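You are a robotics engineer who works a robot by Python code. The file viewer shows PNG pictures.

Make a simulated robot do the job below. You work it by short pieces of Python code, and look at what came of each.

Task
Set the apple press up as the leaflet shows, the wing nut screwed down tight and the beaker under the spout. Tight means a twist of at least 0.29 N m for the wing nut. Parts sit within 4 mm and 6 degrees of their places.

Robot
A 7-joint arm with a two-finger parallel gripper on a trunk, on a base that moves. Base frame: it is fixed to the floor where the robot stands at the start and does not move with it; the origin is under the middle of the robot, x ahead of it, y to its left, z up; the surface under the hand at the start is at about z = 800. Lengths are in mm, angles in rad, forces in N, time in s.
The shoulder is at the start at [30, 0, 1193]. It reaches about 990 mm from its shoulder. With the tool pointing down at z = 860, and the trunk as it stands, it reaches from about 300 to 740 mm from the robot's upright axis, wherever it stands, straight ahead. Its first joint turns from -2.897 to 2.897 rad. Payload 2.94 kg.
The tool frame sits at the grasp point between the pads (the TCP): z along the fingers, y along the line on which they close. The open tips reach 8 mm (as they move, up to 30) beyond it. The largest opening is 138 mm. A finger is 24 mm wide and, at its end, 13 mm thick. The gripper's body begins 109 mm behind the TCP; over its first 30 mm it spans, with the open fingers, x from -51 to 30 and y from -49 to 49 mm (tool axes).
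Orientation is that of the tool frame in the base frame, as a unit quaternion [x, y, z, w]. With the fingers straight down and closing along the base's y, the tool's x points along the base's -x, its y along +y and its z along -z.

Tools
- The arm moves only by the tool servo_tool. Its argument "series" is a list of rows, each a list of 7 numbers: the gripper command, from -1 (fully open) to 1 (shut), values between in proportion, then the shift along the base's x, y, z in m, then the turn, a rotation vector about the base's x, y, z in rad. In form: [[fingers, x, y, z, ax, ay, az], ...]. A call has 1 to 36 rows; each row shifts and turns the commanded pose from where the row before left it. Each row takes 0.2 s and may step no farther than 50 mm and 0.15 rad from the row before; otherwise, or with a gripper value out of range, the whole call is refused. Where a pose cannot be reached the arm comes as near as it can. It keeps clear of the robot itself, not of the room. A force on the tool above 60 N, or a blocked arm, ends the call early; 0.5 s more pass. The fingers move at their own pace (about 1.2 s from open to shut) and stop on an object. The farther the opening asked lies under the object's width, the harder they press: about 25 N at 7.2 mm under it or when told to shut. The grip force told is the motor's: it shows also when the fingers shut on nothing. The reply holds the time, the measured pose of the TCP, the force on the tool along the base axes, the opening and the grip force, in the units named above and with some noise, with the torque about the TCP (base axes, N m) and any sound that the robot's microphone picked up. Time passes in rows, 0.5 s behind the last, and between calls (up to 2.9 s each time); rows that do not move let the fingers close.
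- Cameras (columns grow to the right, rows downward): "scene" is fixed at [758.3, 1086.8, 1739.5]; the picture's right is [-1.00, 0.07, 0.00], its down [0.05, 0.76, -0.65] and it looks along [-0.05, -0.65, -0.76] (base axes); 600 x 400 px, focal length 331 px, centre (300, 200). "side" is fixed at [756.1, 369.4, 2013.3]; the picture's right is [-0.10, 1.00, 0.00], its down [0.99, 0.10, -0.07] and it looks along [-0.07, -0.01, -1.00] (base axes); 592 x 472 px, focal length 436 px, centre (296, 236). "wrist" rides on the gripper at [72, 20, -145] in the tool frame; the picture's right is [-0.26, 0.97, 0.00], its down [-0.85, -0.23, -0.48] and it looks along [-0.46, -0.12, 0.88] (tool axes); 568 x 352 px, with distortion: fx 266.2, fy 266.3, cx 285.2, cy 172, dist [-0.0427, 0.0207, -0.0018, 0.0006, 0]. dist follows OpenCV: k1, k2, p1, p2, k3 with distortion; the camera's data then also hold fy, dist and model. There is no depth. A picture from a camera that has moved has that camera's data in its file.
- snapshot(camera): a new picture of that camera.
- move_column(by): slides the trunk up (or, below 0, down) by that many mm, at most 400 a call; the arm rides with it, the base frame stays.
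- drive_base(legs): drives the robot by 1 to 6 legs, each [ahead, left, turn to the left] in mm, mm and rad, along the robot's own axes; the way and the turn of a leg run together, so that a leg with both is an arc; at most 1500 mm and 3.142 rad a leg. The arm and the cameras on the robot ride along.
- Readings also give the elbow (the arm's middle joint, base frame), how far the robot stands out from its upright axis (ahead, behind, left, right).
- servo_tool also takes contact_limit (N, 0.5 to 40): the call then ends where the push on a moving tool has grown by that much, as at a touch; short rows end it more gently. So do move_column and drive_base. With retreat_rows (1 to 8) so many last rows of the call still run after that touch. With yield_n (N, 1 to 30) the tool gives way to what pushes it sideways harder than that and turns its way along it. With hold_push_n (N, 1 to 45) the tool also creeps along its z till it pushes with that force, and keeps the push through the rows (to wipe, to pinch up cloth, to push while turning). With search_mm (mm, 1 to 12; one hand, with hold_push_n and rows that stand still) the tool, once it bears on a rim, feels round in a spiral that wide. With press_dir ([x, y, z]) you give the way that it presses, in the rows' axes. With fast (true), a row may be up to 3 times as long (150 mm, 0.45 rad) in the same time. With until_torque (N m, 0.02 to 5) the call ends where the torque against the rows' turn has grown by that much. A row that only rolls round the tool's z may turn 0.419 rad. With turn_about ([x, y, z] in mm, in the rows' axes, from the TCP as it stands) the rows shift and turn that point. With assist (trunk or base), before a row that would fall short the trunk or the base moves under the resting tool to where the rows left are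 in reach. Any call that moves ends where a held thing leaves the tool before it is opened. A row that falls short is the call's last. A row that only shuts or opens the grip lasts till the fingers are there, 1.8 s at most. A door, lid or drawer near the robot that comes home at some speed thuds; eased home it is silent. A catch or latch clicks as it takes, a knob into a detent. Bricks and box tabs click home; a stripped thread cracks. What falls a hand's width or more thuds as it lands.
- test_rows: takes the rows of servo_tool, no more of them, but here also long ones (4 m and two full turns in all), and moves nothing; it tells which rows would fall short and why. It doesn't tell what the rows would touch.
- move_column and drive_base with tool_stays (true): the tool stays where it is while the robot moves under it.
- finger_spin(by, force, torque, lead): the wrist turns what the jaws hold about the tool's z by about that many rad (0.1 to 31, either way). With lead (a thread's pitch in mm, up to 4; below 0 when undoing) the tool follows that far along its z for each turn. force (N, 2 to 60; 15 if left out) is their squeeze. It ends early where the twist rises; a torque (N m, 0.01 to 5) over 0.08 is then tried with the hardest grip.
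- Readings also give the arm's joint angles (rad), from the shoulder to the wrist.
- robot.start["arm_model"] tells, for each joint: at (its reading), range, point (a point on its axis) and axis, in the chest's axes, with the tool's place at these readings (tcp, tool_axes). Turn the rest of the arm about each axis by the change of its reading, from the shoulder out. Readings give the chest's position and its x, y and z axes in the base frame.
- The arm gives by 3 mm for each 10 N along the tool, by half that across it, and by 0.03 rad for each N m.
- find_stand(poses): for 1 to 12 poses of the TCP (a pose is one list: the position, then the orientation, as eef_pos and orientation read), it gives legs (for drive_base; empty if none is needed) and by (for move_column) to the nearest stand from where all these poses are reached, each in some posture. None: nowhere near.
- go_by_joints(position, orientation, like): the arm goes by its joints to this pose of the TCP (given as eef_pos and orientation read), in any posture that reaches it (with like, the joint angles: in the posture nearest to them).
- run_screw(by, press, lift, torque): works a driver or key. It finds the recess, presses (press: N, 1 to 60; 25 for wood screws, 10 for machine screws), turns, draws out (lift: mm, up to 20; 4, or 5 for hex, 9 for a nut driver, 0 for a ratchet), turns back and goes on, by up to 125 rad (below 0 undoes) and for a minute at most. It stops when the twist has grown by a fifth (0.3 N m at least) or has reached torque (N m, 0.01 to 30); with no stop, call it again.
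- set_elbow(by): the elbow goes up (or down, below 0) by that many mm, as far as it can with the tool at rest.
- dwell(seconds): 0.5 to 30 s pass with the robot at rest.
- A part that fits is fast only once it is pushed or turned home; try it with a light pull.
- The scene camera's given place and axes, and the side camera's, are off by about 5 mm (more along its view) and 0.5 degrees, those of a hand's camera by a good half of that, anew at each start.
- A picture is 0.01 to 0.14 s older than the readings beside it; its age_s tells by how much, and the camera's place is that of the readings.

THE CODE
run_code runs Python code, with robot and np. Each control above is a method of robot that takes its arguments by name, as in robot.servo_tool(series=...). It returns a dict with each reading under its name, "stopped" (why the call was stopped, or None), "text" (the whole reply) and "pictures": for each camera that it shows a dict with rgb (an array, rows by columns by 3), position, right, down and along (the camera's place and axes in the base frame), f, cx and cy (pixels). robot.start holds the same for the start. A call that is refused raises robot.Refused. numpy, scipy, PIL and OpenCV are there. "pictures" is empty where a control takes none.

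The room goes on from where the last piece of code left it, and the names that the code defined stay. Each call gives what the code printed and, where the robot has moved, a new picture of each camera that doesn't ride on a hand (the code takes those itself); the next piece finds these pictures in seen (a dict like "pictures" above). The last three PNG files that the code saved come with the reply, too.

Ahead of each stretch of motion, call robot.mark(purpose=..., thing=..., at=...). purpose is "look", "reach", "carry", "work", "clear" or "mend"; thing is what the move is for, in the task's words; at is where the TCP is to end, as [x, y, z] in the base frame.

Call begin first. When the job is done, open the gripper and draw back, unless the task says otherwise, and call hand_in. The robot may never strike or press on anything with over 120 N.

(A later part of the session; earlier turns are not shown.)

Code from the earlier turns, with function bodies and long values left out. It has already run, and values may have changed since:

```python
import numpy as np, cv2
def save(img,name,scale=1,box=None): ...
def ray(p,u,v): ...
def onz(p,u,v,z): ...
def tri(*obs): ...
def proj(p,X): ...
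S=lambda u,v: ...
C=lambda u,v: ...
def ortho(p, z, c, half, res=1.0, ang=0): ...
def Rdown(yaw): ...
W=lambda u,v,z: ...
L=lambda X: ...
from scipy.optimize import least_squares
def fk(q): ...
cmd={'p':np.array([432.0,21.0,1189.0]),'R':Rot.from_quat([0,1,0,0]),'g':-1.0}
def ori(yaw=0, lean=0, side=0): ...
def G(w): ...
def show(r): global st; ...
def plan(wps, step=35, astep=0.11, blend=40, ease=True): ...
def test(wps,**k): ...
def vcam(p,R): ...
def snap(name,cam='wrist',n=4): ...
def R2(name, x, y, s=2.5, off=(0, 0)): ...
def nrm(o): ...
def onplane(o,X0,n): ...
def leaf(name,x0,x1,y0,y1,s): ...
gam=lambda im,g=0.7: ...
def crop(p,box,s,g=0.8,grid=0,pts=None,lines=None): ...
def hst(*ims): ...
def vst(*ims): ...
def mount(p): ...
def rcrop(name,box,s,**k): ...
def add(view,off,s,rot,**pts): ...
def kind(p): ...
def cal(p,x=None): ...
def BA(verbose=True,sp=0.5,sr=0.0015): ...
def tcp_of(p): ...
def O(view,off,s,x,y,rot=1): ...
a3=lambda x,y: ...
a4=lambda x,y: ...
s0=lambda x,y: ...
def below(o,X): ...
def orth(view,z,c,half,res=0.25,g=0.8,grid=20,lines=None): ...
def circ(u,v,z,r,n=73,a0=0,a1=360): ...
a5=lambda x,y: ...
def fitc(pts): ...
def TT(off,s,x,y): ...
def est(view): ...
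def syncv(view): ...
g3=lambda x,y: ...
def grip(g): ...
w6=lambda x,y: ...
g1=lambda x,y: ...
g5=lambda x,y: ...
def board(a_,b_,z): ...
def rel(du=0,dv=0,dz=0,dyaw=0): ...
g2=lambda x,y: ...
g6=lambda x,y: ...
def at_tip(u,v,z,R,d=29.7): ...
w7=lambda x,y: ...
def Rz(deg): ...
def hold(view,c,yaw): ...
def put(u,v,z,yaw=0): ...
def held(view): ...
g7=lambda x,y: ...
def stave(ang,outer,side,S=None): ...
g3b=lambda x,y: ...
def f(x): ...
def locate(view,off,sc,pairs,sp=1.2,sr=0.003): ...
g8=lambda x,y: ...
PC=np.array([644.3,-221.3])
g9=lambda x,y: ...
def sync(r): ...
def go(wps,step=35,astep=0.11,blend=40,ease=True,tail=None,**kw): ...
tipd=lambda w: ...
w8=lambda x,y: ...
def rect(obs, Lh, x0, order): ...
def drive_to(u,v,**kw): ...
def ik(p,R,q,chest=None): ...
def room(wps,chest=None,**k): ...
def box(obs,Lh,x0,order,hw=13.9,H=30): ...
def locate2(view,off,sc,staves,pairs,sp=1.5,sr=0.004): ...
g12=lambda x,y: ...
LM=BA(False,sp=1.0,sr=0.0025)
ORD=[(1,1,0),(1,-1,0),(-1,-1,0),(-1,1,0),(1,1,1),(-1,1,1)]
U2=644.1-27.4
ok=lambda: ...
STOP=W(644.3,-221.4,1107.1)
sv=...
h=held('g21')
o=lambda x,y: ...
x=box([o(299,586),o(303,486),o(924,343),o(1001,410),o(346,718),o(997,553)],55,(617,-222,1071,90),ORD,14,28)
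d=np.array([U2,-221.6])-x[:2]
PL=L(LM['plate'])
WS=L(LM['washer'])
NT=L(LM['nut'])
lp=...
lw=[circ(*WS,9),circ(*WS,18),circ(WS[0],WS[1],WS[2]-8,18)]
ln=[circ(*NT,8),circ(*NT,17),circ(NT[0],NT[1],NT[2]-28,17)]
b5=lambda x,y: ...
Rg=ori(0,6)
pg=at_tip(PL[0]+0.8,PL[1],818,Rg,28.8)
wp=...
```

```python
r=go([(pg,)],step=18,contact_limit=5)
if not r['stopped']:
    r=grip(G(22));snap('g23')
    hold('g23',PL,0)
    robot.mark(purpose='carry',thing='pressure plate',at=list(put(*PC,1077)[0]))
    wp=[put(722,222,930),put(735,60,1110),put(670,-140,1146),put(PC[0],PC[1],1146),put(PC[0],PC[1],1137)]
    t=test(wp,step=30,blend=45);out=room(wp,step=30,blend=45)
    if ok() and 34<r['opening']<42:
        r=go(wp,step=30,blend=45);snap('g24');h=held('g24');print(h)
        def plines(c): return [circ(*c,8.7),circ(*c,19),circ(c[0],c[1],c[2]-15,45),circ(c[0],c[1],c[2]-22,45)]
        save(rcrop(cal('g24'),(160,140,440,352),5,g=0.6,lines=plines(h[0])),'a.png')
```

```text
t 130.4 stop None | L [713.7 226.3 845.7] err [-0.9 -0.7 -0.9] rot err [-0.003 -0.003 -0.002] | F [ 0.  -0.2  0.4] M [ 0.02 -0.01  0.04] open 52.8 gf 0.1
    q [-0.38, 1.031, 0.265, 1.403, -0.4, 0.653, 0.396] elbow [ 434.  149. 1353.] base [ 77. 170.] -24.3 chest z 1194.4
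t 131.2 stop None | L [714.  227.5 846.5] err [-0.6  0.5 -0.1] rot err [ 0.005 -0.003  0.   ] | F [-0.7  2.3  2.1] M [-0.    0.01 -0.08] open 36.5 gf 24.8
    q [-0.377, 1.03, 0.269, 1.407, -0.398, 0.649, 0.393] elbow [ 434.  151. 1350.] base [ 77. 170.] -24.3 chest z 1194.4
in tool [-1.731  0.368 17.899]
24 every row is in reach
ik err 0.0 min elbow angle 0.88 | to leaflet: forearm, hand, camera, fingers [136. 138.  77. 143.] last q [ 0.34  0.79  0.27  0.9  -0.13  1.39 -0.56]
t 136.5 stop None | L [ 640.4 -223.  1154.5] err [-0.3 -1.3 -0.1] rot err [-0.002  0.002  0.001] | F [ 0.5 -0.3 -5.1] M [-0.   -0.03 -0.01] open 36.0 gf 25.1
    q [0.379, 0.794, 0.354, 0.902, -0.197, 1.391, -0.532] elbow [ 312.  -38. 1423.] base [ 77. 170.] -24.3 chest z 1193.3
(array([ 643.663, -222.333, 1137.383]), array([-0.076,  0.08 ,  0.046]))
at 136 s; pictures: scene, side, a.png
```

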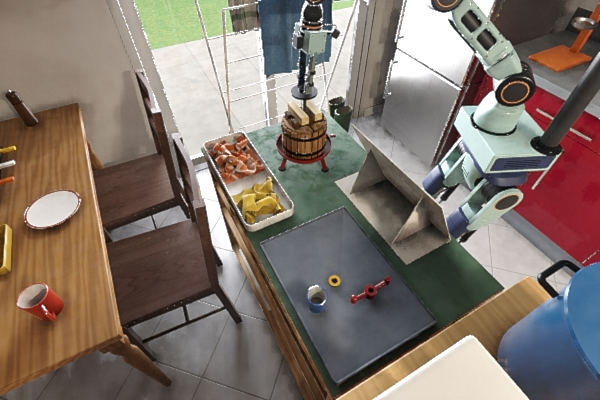

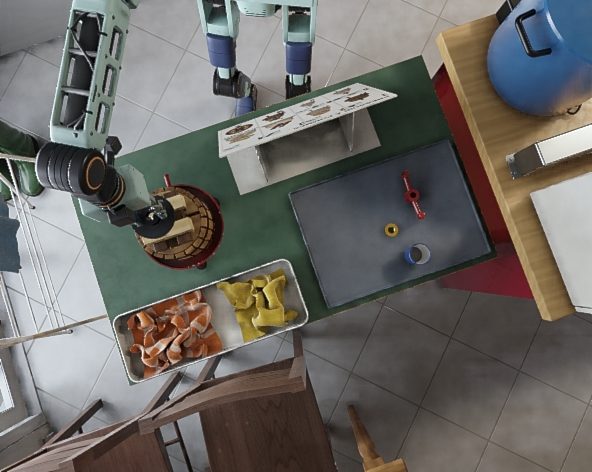

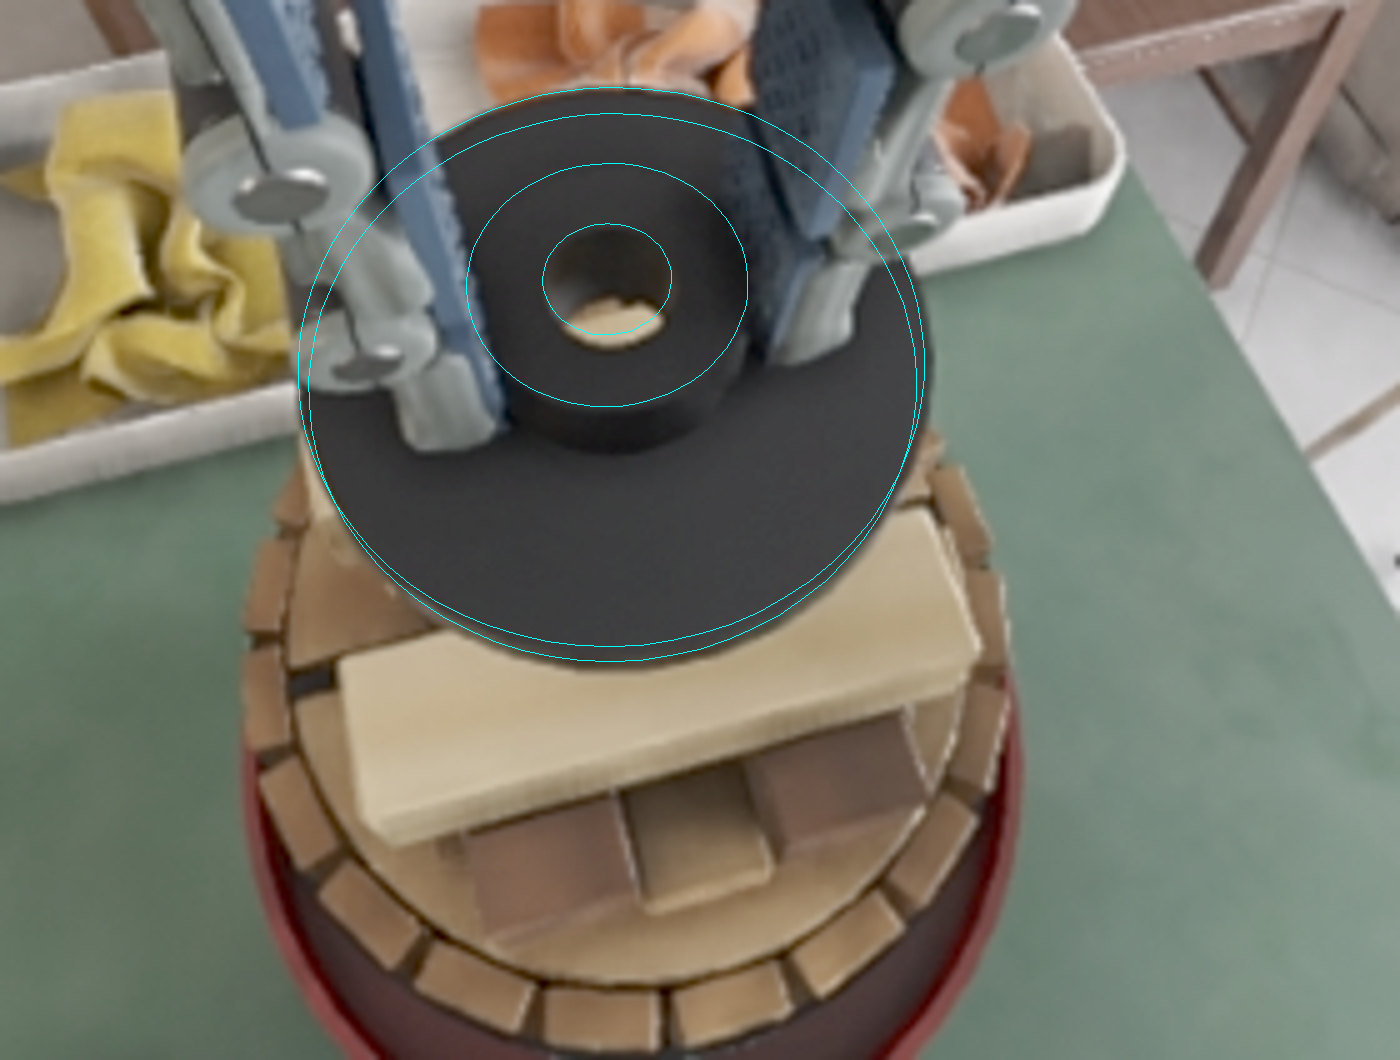

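```python
sv=[((180,1,-1),(673,1043)),((180,1,1),(793,1007)),((180,0,-1),(668,991)),((180,0,1),(778,958)),((162,1,-1),(543,1036)),((162,1,1),(660,1040)),((162,0,-1),(548,986)),((162,0,1),(659,990)),((144,1,-1),(412,987)),((144,1,1),(521,1033)),((198,1,-1),(811,995)),((198,1,1),(906,929)),((216,1,-1),(921,910)),((216,1,1),(979,815)),((126,1,-1),(317,893)),((126,1,1),(394,974)),((108,1,-1),(258,775)),((108,1,1),(303,873)),((90,1,-1),(243,653)),((90,1,1),(253,752))]
locate2('g24',(160,140),5,sv,[(W(630.7,-166.6,1055),(335,660)),(W(630.7,-276.6,1055),(925,505)),(W(602.7,-276.6,1055),(981,643)),(W(602.7,-166.6,1055),(359,818))]);h=held('g24');print(h)
save(hst(rcrop(cal('g23'),(212,150,352,280),5,g=0.45),rcrop(cal('g24'),(212,150,352,280),5,g=0.45)),'a.png')
def fitrings(view,off,sc,sets,c0,tilt=False):
    # sets: (dz, radius, picked points); returns the centre of the top face
    def f(x):
        out=[]
        for dz,rad,ps in sets:
            for p in ps: out.append(np.linalg.norm(L(onz(*O(view,off,sc,*p),x[2]+dz))[:2]-x[:2])-rad)
        return np.r_[np.array(out)/0.3,(x[2]-c0[2])/1.0]
    s=least_squares(f,c0);print('rings',s.x.round(2),(s.fun[:-1]*.3).round(1));return s.x
c=fitrings('g24',(160,140),5,[(-15,45.2,[(610,89),(480,113),(750,107),(934,340),(297,360)]),(-22,45.2,[(615,673),(450,630),(780,615),(350,528),(880,510)]),(0,8.7,[(610,349),(565,335),(662,328)])],h[0])
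```

```text
located g24 [-0.3  1.4 -1.  -0.1  3.7 -0.1] [ 0.81 -0.26  0.07] rms 0.54 [-0.8  0.6  0.9  1.1  0.1 -0.4 -0.9 -0.8] TCP [ 640.8 -222.6 1156.6]
(array([ 644.403, -222.162, 1139.013]), array([0.091, 0.024, 0.169]))
rings [ 643.22 -222.13 1139.98] [-0.1  0.7  1.3  0.7  0.   0.3  0.1 -1.1 -0.6 -1.4  1.4  1.1  1.3]
at 136 s; pictures: a.png
```

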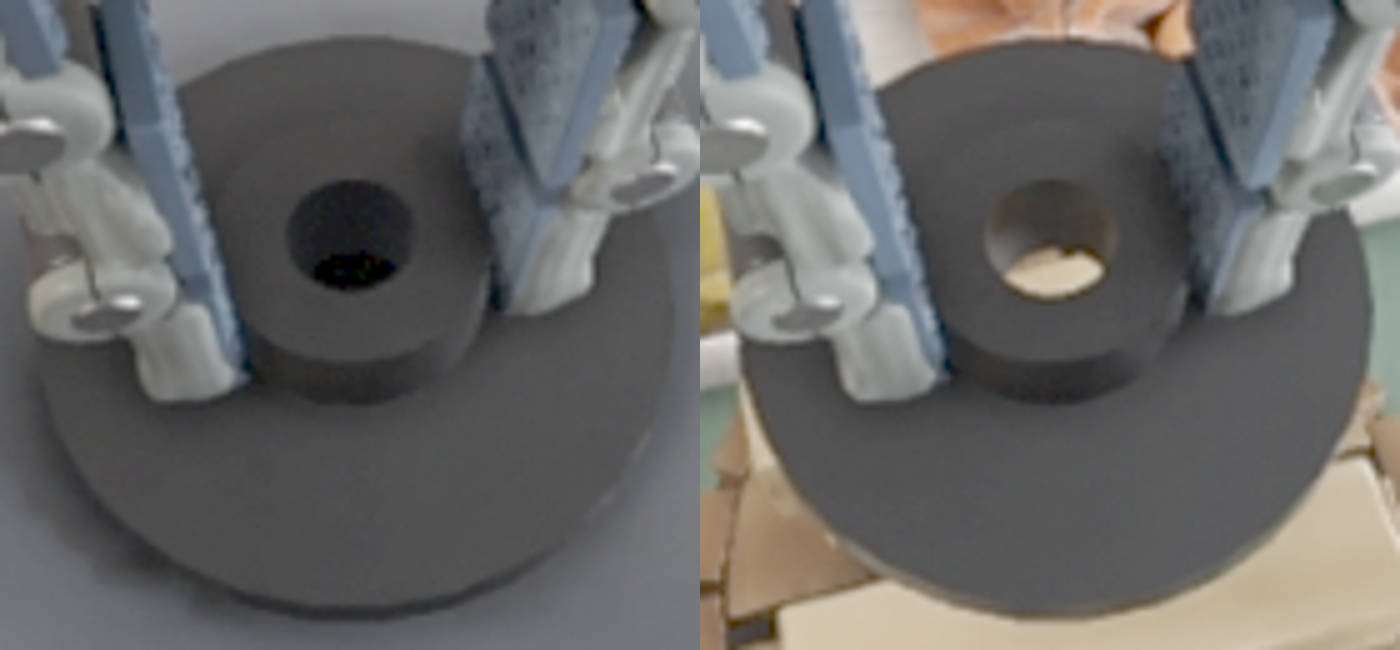

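```python
r=go([rel(1.0,0.8,-3),rel(1.0,0.8,-66)],step=5,blend=2,contact_limit=7)
snap('g25');print(held('g25'))
save(rcrop('g25',(140,110,440,352),4,g=0.6),'a.png')
```

```text
t 140.0 stop stopped in row 15: the force on the tool changed by as much as was asked; the commanded pose now lies on the row's line, as far along as the tool got | L [ 640.3 -222.5 1096.5] err [-1.4 -1.6  0. ] rot err [-0.002 -0.     0.001] | F [-0.4  0.7 -2.2] M [ 0.03 -0.05 -0.04] open 36.0 gf 24.8
    q [0.407, 0.82, 0.38, 1.031, -0.229, 1.243, -0.511] elbow [ 309.  -47. 1415.] base [ 77. 170.] -24.3 chest z 1193.6
(array([ 644.327, -222.122, 1078.437]), array([-0.088, -0.078, -0.005]))
at 140 s; pictures: scene, side, a.png
```

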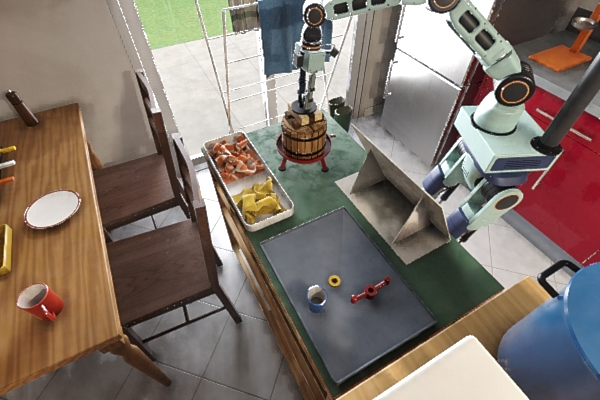

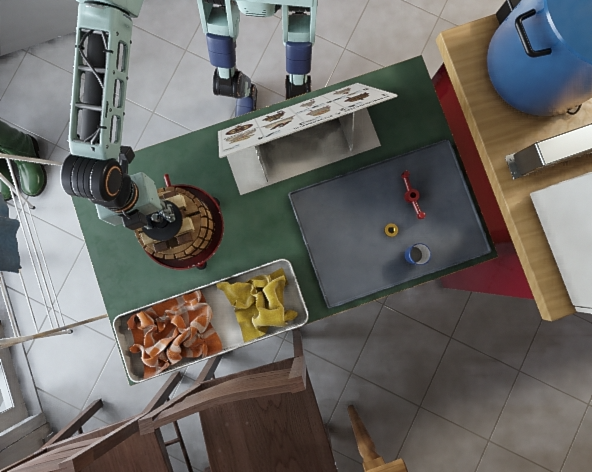

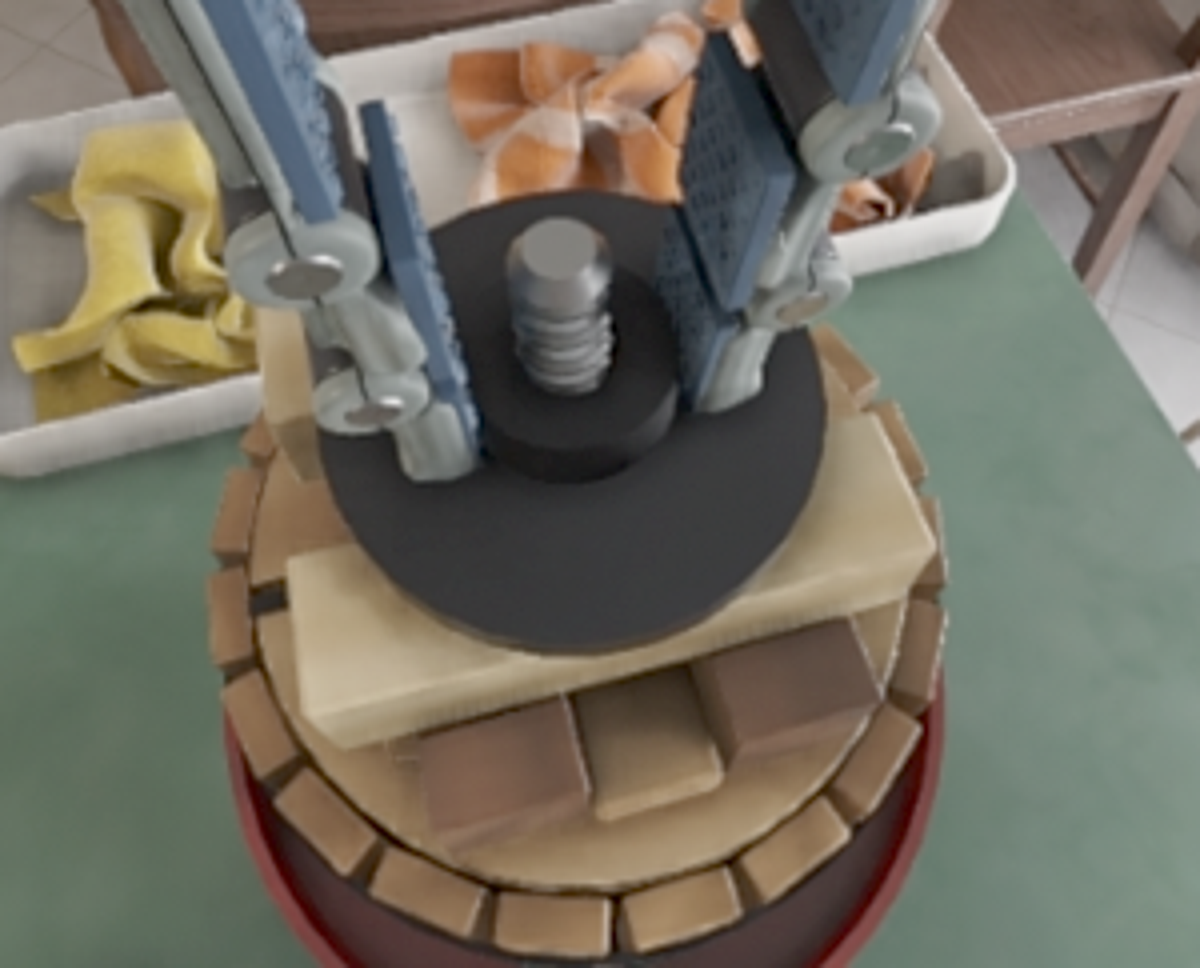

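```python
Rg=ori(12,8);pg=at_tip(WS[0]+0.3,WS[1],809.3,Rg,28.9)
cmd['g']=G(47)
wp=[rel(0,0,65),(W(720,-60,1150),ori(3,7)),(W(815,270,990),ori(11,8)),(pg+W(0,0,60),Rg),(pg+W(0,0,16),Rg)]
t=test(wp+[(pg,Rg)],blend=20);out=room(wp+[(pg,Rg)],blend=20)
if ok():
    robot.mark(purpose='clear',thing='pressure plate',at=list(wp[0][0]))
    grip(G(47))
    robot.mark(purpose='reach',thing='washer',at=list(pg))
    r=go(wp,blend=20);snap('w14');save(rcrop(cal('w14'),(220,160,350,280),8,lines=lw),'a.png');save(rcrop('w14',(0,0,568,352),2),'b.png')
```

```text
24 every row is in reach
ik err 0.0 min elbow angle 0.61 | to leaflet: forearm, hand, camera, fingers [116. 229. 170. 148.] last q [-0.52  1.42  0.38  0.61 -0.43  1.02  0.13]
t 140.6 stop None | L [ 639.9 -222.9 1096.6] err [-1.8 -2.   0.1] rot err [-0.001 -0.003  0.001] | F [-0.2 -0.1 -0.2] M [-0.01 -0.    0.01] open 46.7 gf 0.1
    q [0.408, 0.817, 0.38, 1.037, -0.229, 1.239, -0.511] elbow [ 312.  -46. 1416.] base [ 77. 170.] -24.3 chest z 1193.7
t 145.8 stop None | L [821.5 304.9 852.5] err [-0.4 -0.9 -1.4] rot err [ 0.005  0.    -0.003] | F [ 0.4  0.1 -0.8] M [-0.01 -0.02 -0.02] open 46.7 gf 0.1
    q [-0.525, 1.37, 0.332, 0.654, -0.37, 1.016, 0.12] elbow [ 462.  198. 1235.] base [ 77. 170.] -24.3 chest z 1194.2
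at 146 s; pictures: scene, side, a.png, b.png
```

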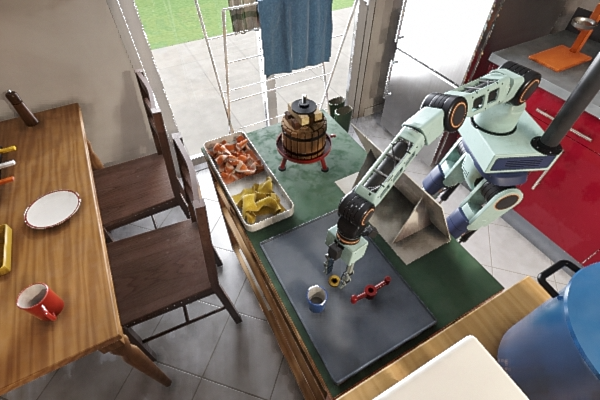

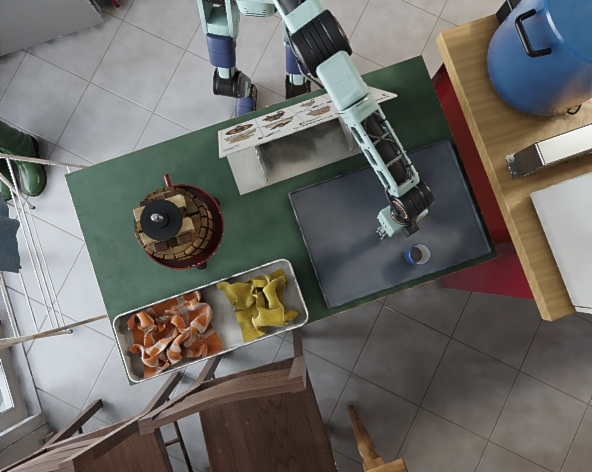

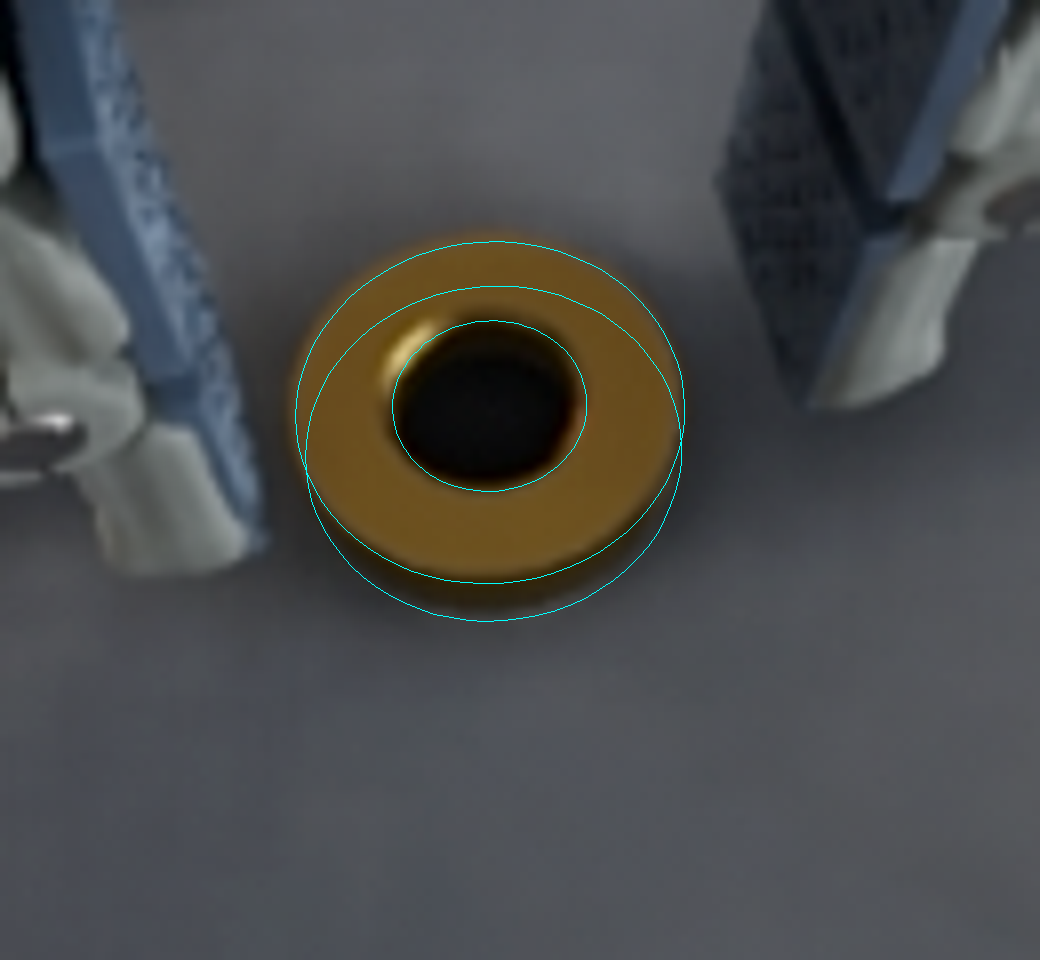

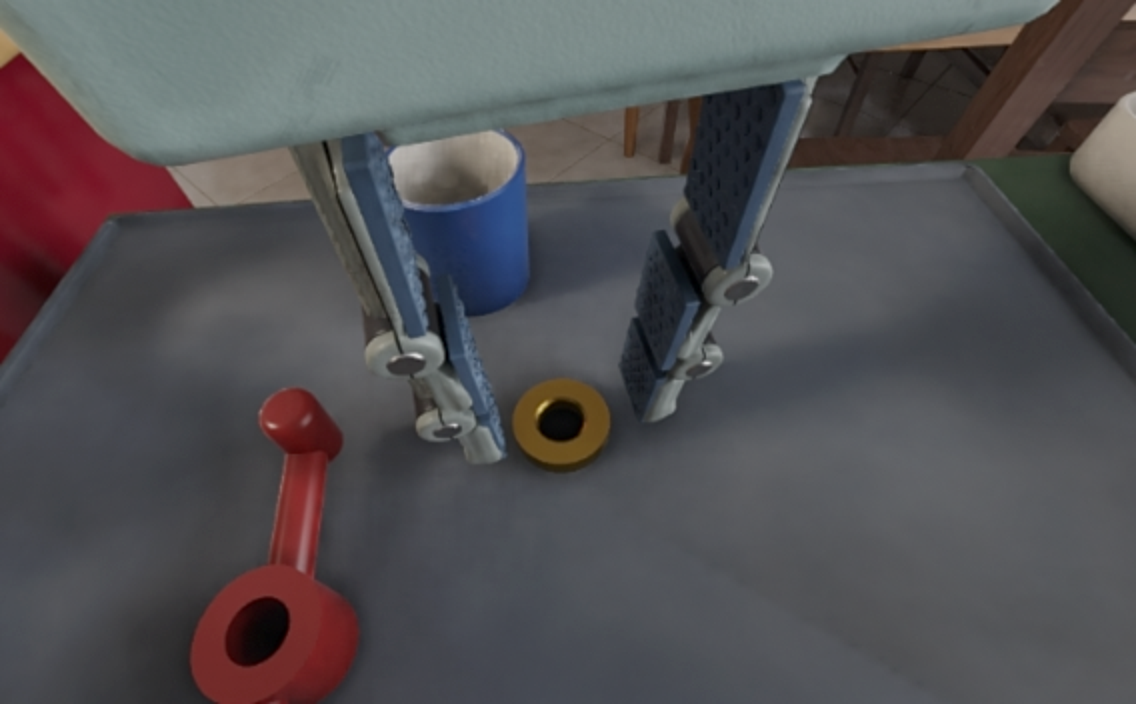

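```python
print(L(est('w14')[0]-cmd['p']))
r=go([(pg+W(1,1.3,0.8),)],step=4,contact_limit=3.5)
if r['stopped']: r=go([rel(0,0,1.3)])
r=grip(G(22));snap('g26');save(rcrop(cal('g26'),(220,150,350,270),8,g=0.6,lines=lw),'a.png')
```

```text
[-0.844 -1.432 -0.851]
t 147.3 stop None | L [821.3 307.2 838.7] err [-1.6  0.1 -0. ] rot err [ 0.003  0.    -0.003] | F [0.2 0.2 1.6] M [-0.09 -0.03 -0.01] open 46.7 gf 0.0
    q [-0.536, 1.408, 0.328, 0.614, -0.372, 1.014, 0.119] elbow [ 464.  205. 1219.] base [ 77. 170.] -24.3 chest z 1194.3
t 148.1 stop None | L [821.1 307.3 838.9] err [-1.8  0.2  0.2] rot err [-0.002 -0.001 -0.001] | F [-1.   0.3  3.2] M [-0.04  0.03 -0.02] open 35.2 gf 24.9
    q [-0.536, 1.405, 0.326, 0.618, -0.372, 1.012, 0.119] elbow [ 466.  208. 1219.] base [ 77. 170.] -24.3 chest z 1194.2
at 148 s; pictures: scene, side, a.png
```

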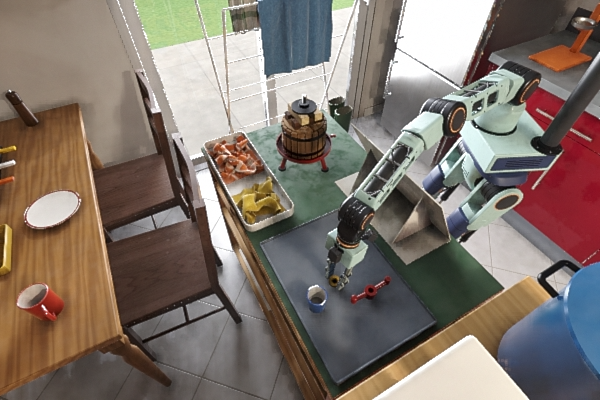

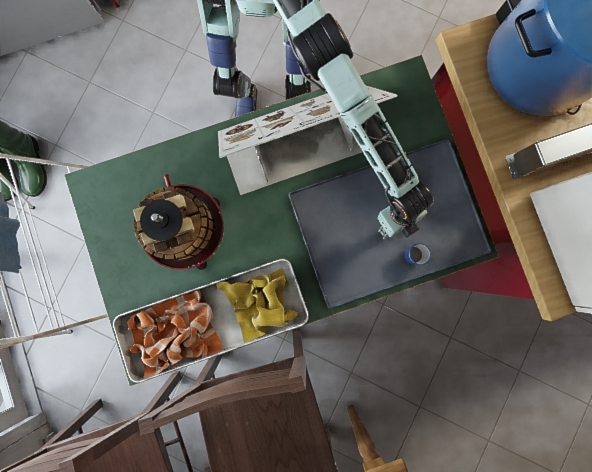

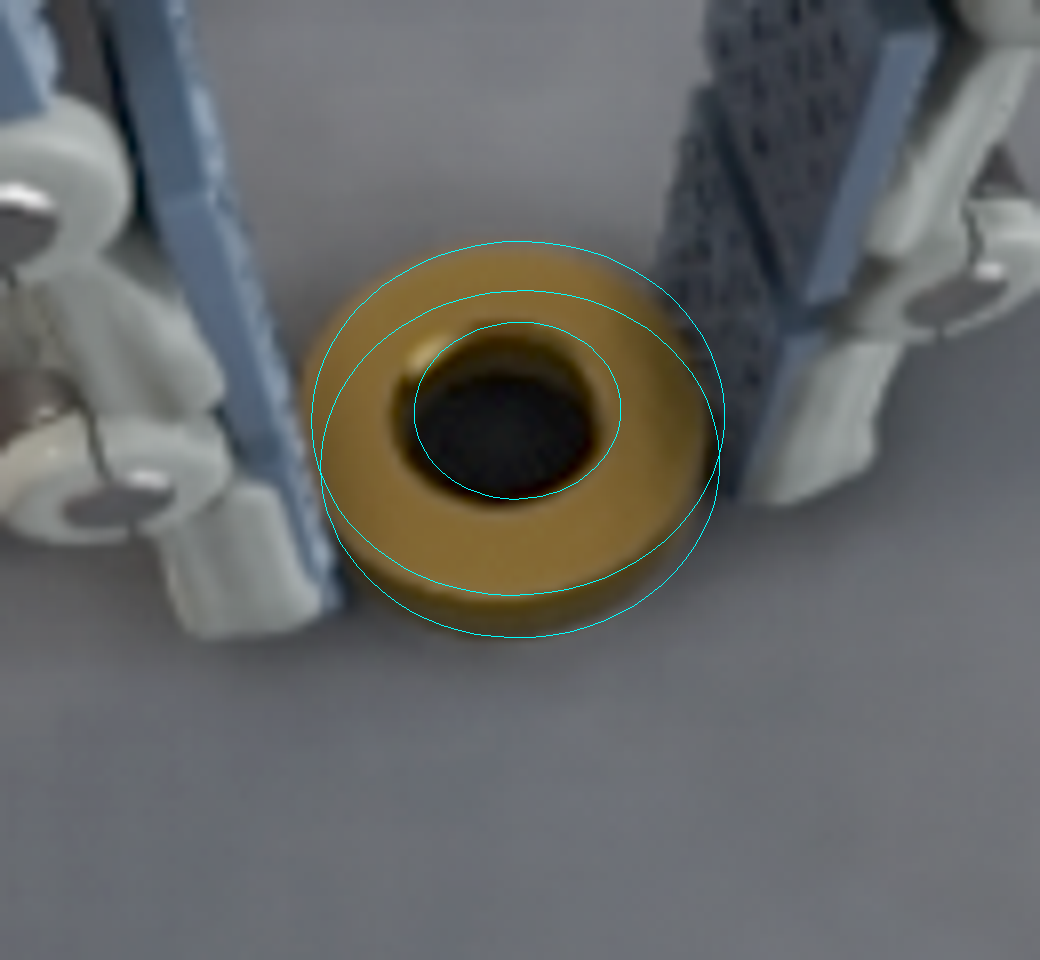

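```python
c=L(onz(*O('g26',(220,150),8,499,418),814.7));print(c)
hold('g26',c,12)
robot.mark(purpose='carry',thing='washer',at=list(put(*PC,1086)[0]))
wp=[put(815,300,900,12),put(750,80,1090,6),put(670,-140,1131,0),put(PC[0],PC[1],1131,0),put(PC[0],PC[1]+0.7,1122,0)]
t=test(wp,step=30,blend=45);out=room(wp,step=30,blend=45)
if ok():
    r=go(wp,step=30,blend=45);snap('g27');h=held('g27');print(h)
    save(rcrop(cal('g27'),(180,150,400,352),6,g=0.6),'a.png')
```

```text
[824.526 308.243 814.7  ]
in tool [ 0.315  0.236 24.69 ]
26 every row is in reach
ik err 0.0 min elbow angle 0.65 | to leaflet: forearm, hand, camera, fingers [129. 218. 152. 141.] last q [ 0.39  0.76  0.33  0.98 -0.15  1.31 -0.55]
t 153.8 stop None | L [ 640.5 -221.1 1145.5] err [-0.6 -0.3 -1. ] rot err [-0.002 -0.003 -0.002] | F [ 0.6 -0.6 -0.8] M [-0.05  0.03 -0.04] open 35.2 gf 24.6
    q [0.415, 0.764, 0.386, 0.993, -0.195, 1.304, -0.527] elbow [ 299.  -40. 1432.] base [ 77. 170.] -24.3 chest z 1194.0
(array([ 645.063, -221.831, 1122.066]), array([-0.173,  0.058,  0.039]))
at 154 s; pictures: scene, side, a.png
```

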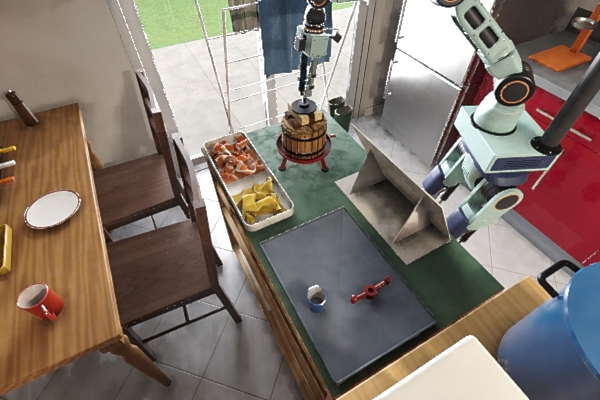

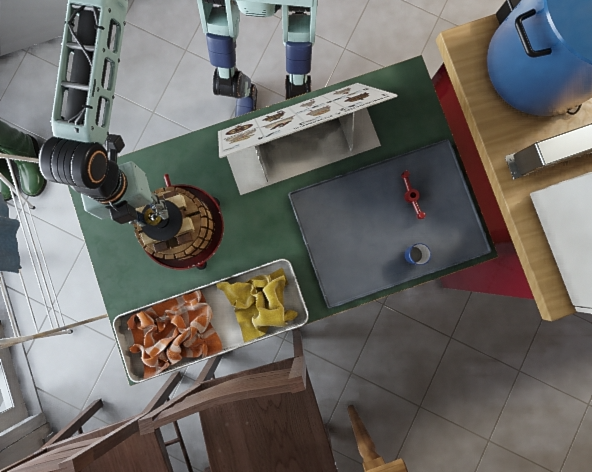

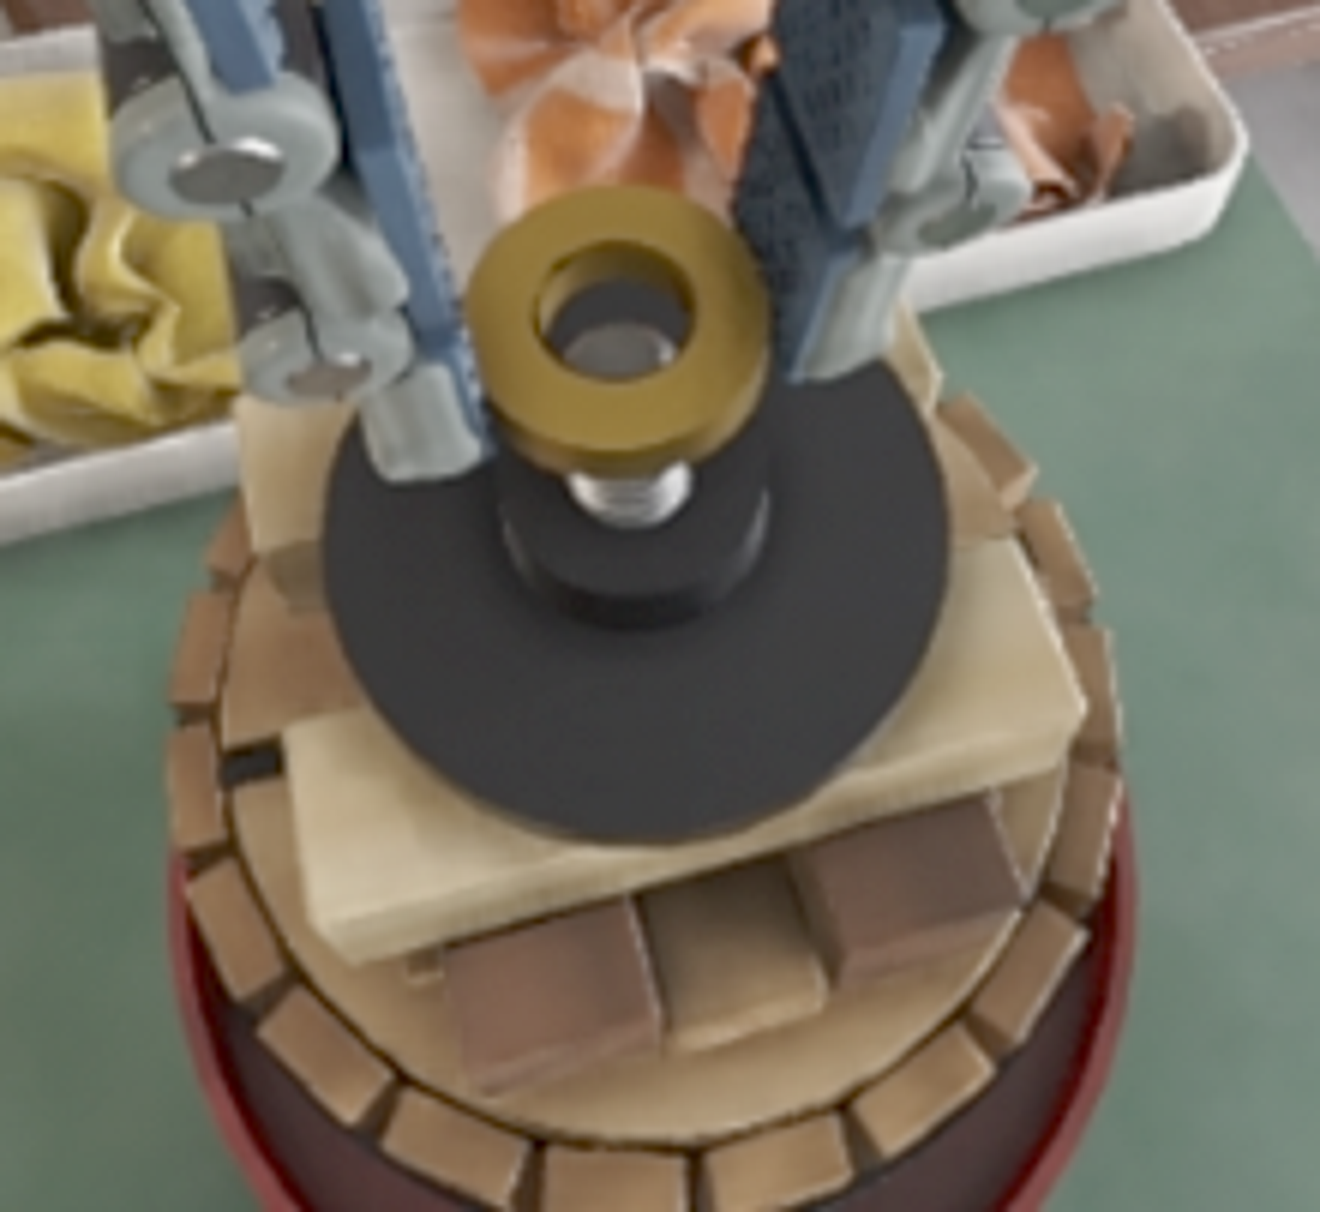

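```python
o=lambda x,y:O('g27',(180,150),6,x,y)
a=L(onz(*o(614,311),h[0][2]));b=L(onz(*o(619,364),1107.1));c=L(onz(*o(636,556),1063))
print(a,b,c)
d=np.clip((b-a)[:2],-2,2)
r=go([rel(d[0],d[1],-3),rel(d[0],d[1],-40)],step=4.5,blend=2,contact_limit=4)
snap('g28');print(held('g28'))
save(rcrop('g28',(180,130,400,332),5,g=0.6),'a.png')
```

```text
[ 645.396 -221.902 1122.066] [ 646.758 -222.44  1107.1  ] [ 640.029 -221.908 1063.   ]
t 156.4 stop stopped in row 11: the force on the tool changed by as much as was asked; the commanded pose now lies on the row's line, as far along as the tool got | L [ 640.8 -221.5 1112.5] err [-1.6 -0.2  0. ] rot err [ 0.001 -0.001 -0.002] | F [-2.8  1.2  0.5] M [0.04 0.02 0.04] open 34.5 gf 25.0
    q [0.419, 0.785, 0.377, 1.049, -0.199, 1.229, -0.527] elbow [ 302.  -46. 1425.] base [ 77. 170.] -24.3 chest z 1193.9
(array([ 644.375, -221.473, 1089.027]), array([0.105, 0.082, 0.021]))
at 156 s; pictures: scene, side, a.png
```

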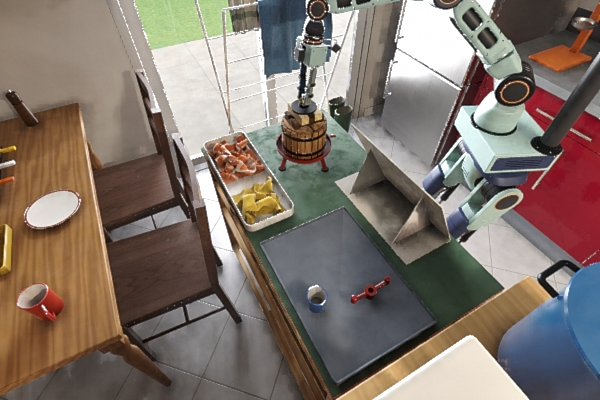

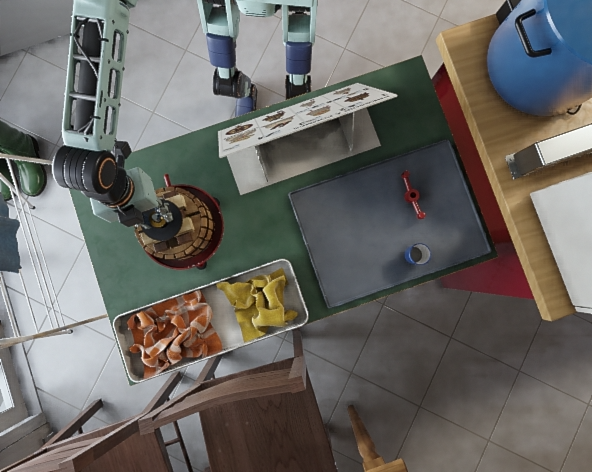

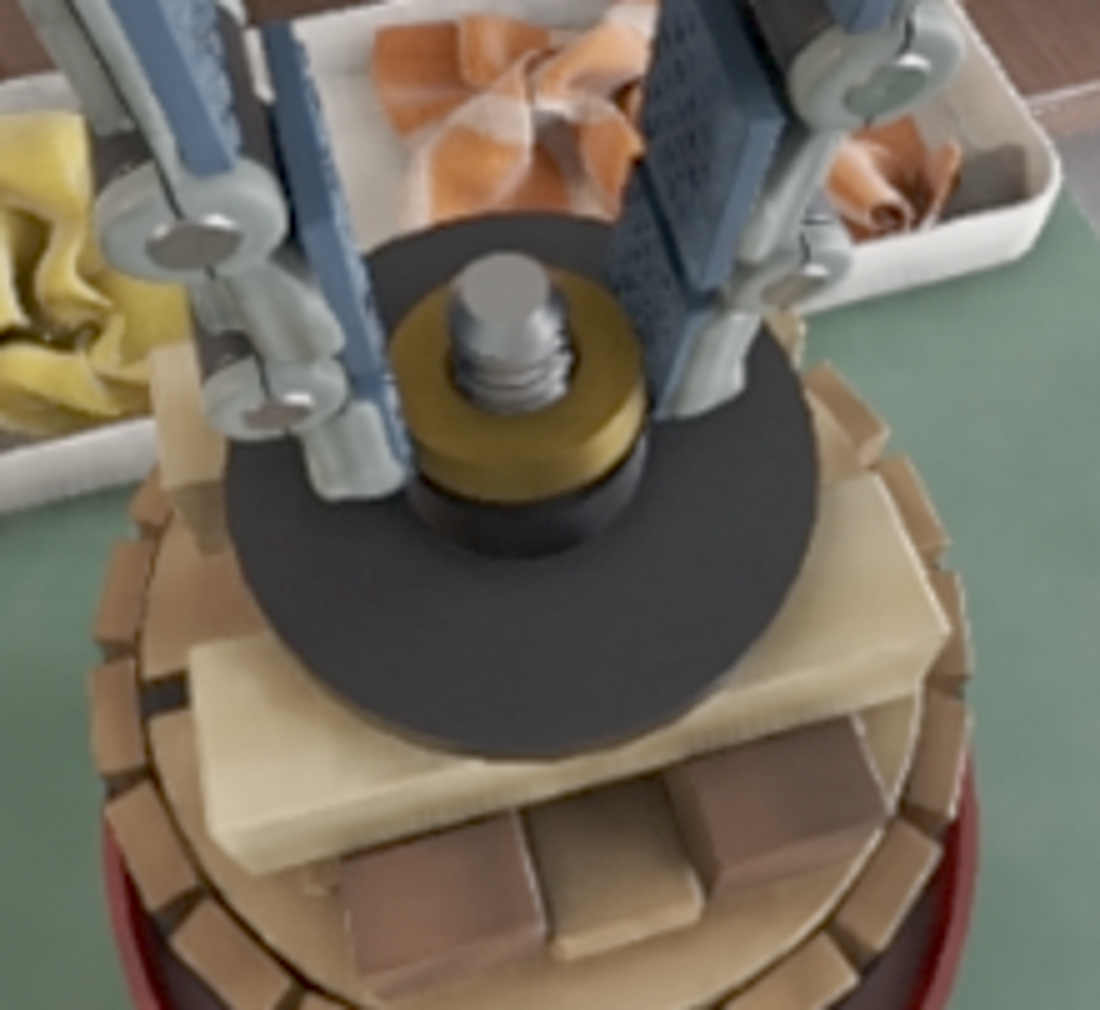

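```python
r=go([rel(-1.3,0.4,-1),rel(-1.3,0.4,-5)],step=2.5,blend=0.1,contact_limit=6)
snap('g29');print(held('g29'))
# spout and beaker place, from earlier pictures
for obs in [(O('w0',(275,120),7,124,155,0),O('w1',(323,32),7,728,1113),O('w3',(388,110),6,820,1210),O('side0',(120,160),8,368,115,0))]:
    X,e=tri(*obs);print('spout tip',L(X),e)
X,e=tri(O('g15',(110,50),4,1318,972),O('g16',(110,30),4,1323,1000),O('w0',(275,120),7,126,158,0),O('w1',(323,32),7,728,1113),O('w3',(388,110),6,818,1205));print('mouth',L(X),e)
save(hst(gam(leaf('w1',320,415,175,300,7)),gam(leaf('w2',320,415,175,300,7))),'a.png')
save(hst(rcrop('g16',(395,255,455,300),10),rcrop('w1',(405,160,445,200),12)),'b.png')
```

```text
t 157.5 stop None | L [ 641.2 -221.8 1110.6] err [-0.  -0.8  3.1] rot err [-0.002 -0.003 -0.   ] | F [-1.6  0.2  4.3] M [-0.02 -0.1  -0.01] open 34.5 gf 24.6
    q [0.422, 0.78, 0.377, 1.066, -0.197, 1.211, -0.527] elbow [ 303.  -43. 1428.] base [ 77. 170.] -24.3 chest z 1193.8
(array([ 644.879, -223.071, 1086.33 ]), array([-0.171, -0.282,  0.039]))
spout tip [ 495.808 -220.061  875.838] [1.1, 1.4, 1.0, 1.2]
mouth [ 496.783 -219.49   874.21 ] [2.1, 1.5, 1.5, 1.6, 1.1]
at 157 s; pictures: scene, side, a.png, b.png
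```

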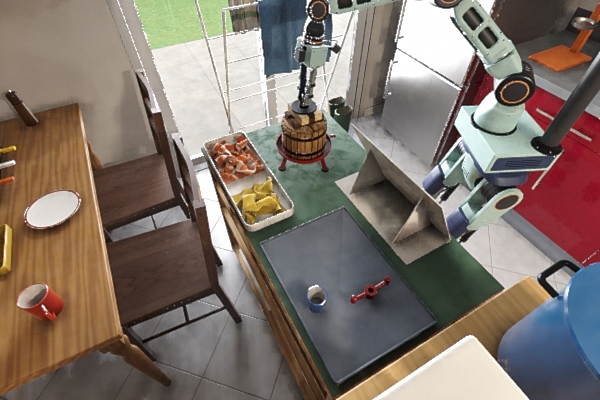

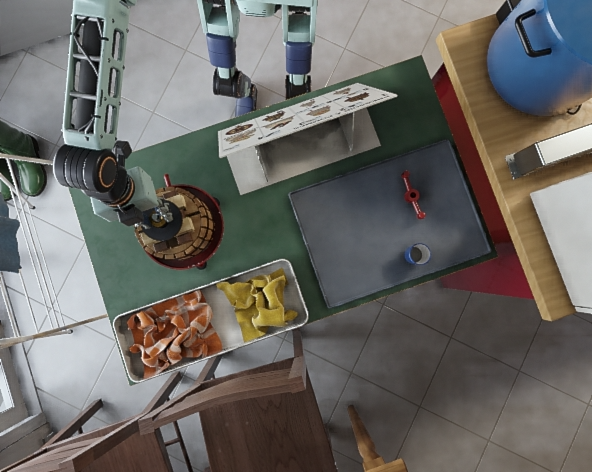

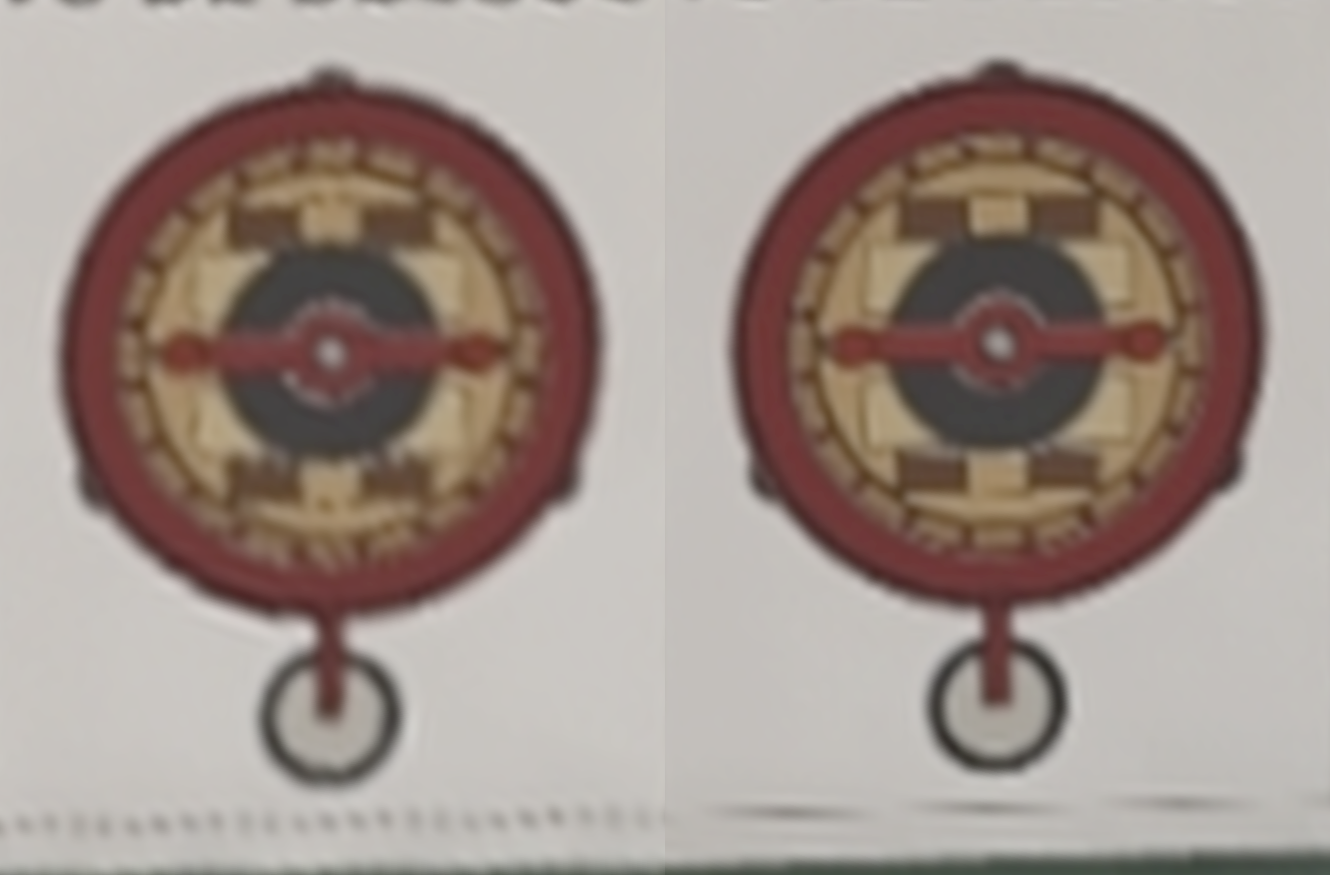

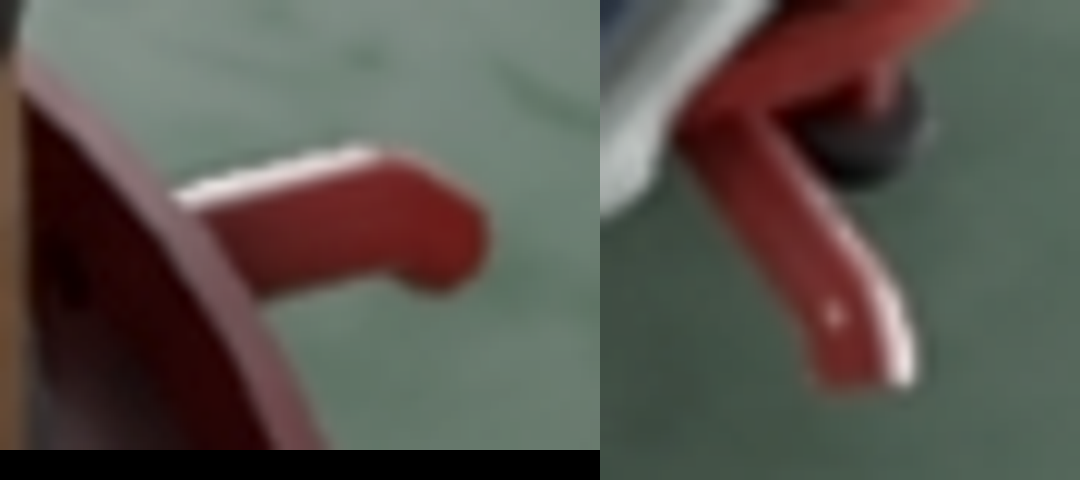

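```python
BK=L(LM['beaker']);Rg=ori(13,35);zt=Rg.apply([0,0,1]);pg=W(BK[0],BK[1],856.5)+(12-26.8)*zt
cmd['g']=G(47)
wp=[rel(0,0,55),(W(720,-60,1160),ori(3,14),G(55)),(pg-120*zt+W(0,-20,20),ori(12,33),G(78)),(pg-45*zt,Rg)]
t=test(wp+[(pg,Rg)],blend=25);out=room(wp+[(pg,Rg)],blend=25)
if ok():
    robot.mark(purpose='clear',thing='washer',at=list(wp[0][0]))
    grip(G(47))
    robot.mark(purpose='reach',thing='beaker',at=list(pg))
    r=go(wp,blend=25);snap('w15');save(rcrop(cal('w15'),(0,80,450,352),3,lines=[circ(*BK,28.7),circ(BK[0],BK[1],806.5,24.3)]),'a.png')
```

```text
25 every row is in reach
ik err 0.0 min elbow angle 0.92 | to leaflet: forearm, hand, camera, fingers [121. 182. 131. 151.] last q [-0.5   1.3   0.36  0.92 -0.71  0.4   0.42]
t 158.4 stop None | L [ 641.7 -221.9 1110.6] err [ 0.5 -0.9  3.1] rot err [ 0.    -0.003 -0.   ] | F [ 0.1 -0.2  0.2] M [-0.01  0.   -0.02] open 47.7 gf 0.0
    q [0.422, 0.78, 0.377, 1.065, -0.197, 1.213, -0.527] elbow [ 303.  -43. 1428.] base [ 77. 170.] -24.3 chest z 1193.5
t 163.5 stop None | L [874.3 334.7 904. ] err [-1.9 -0.9 -1.5] rot err [0.001 0.001 0.001] | F [-0.3 -0.9  0.2] M [-0.   -0.05  0.01] open 76.4 gf 0.1
    q [-0.565, 1.122, 0.169, 1.138, -0.41, 0.295, 0.298] elbow [ 444.  210. 1318.] base [ 77. 170.] -24.3 chest z 1194.0
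at 163 s; pictures: scene, side, a.png
```

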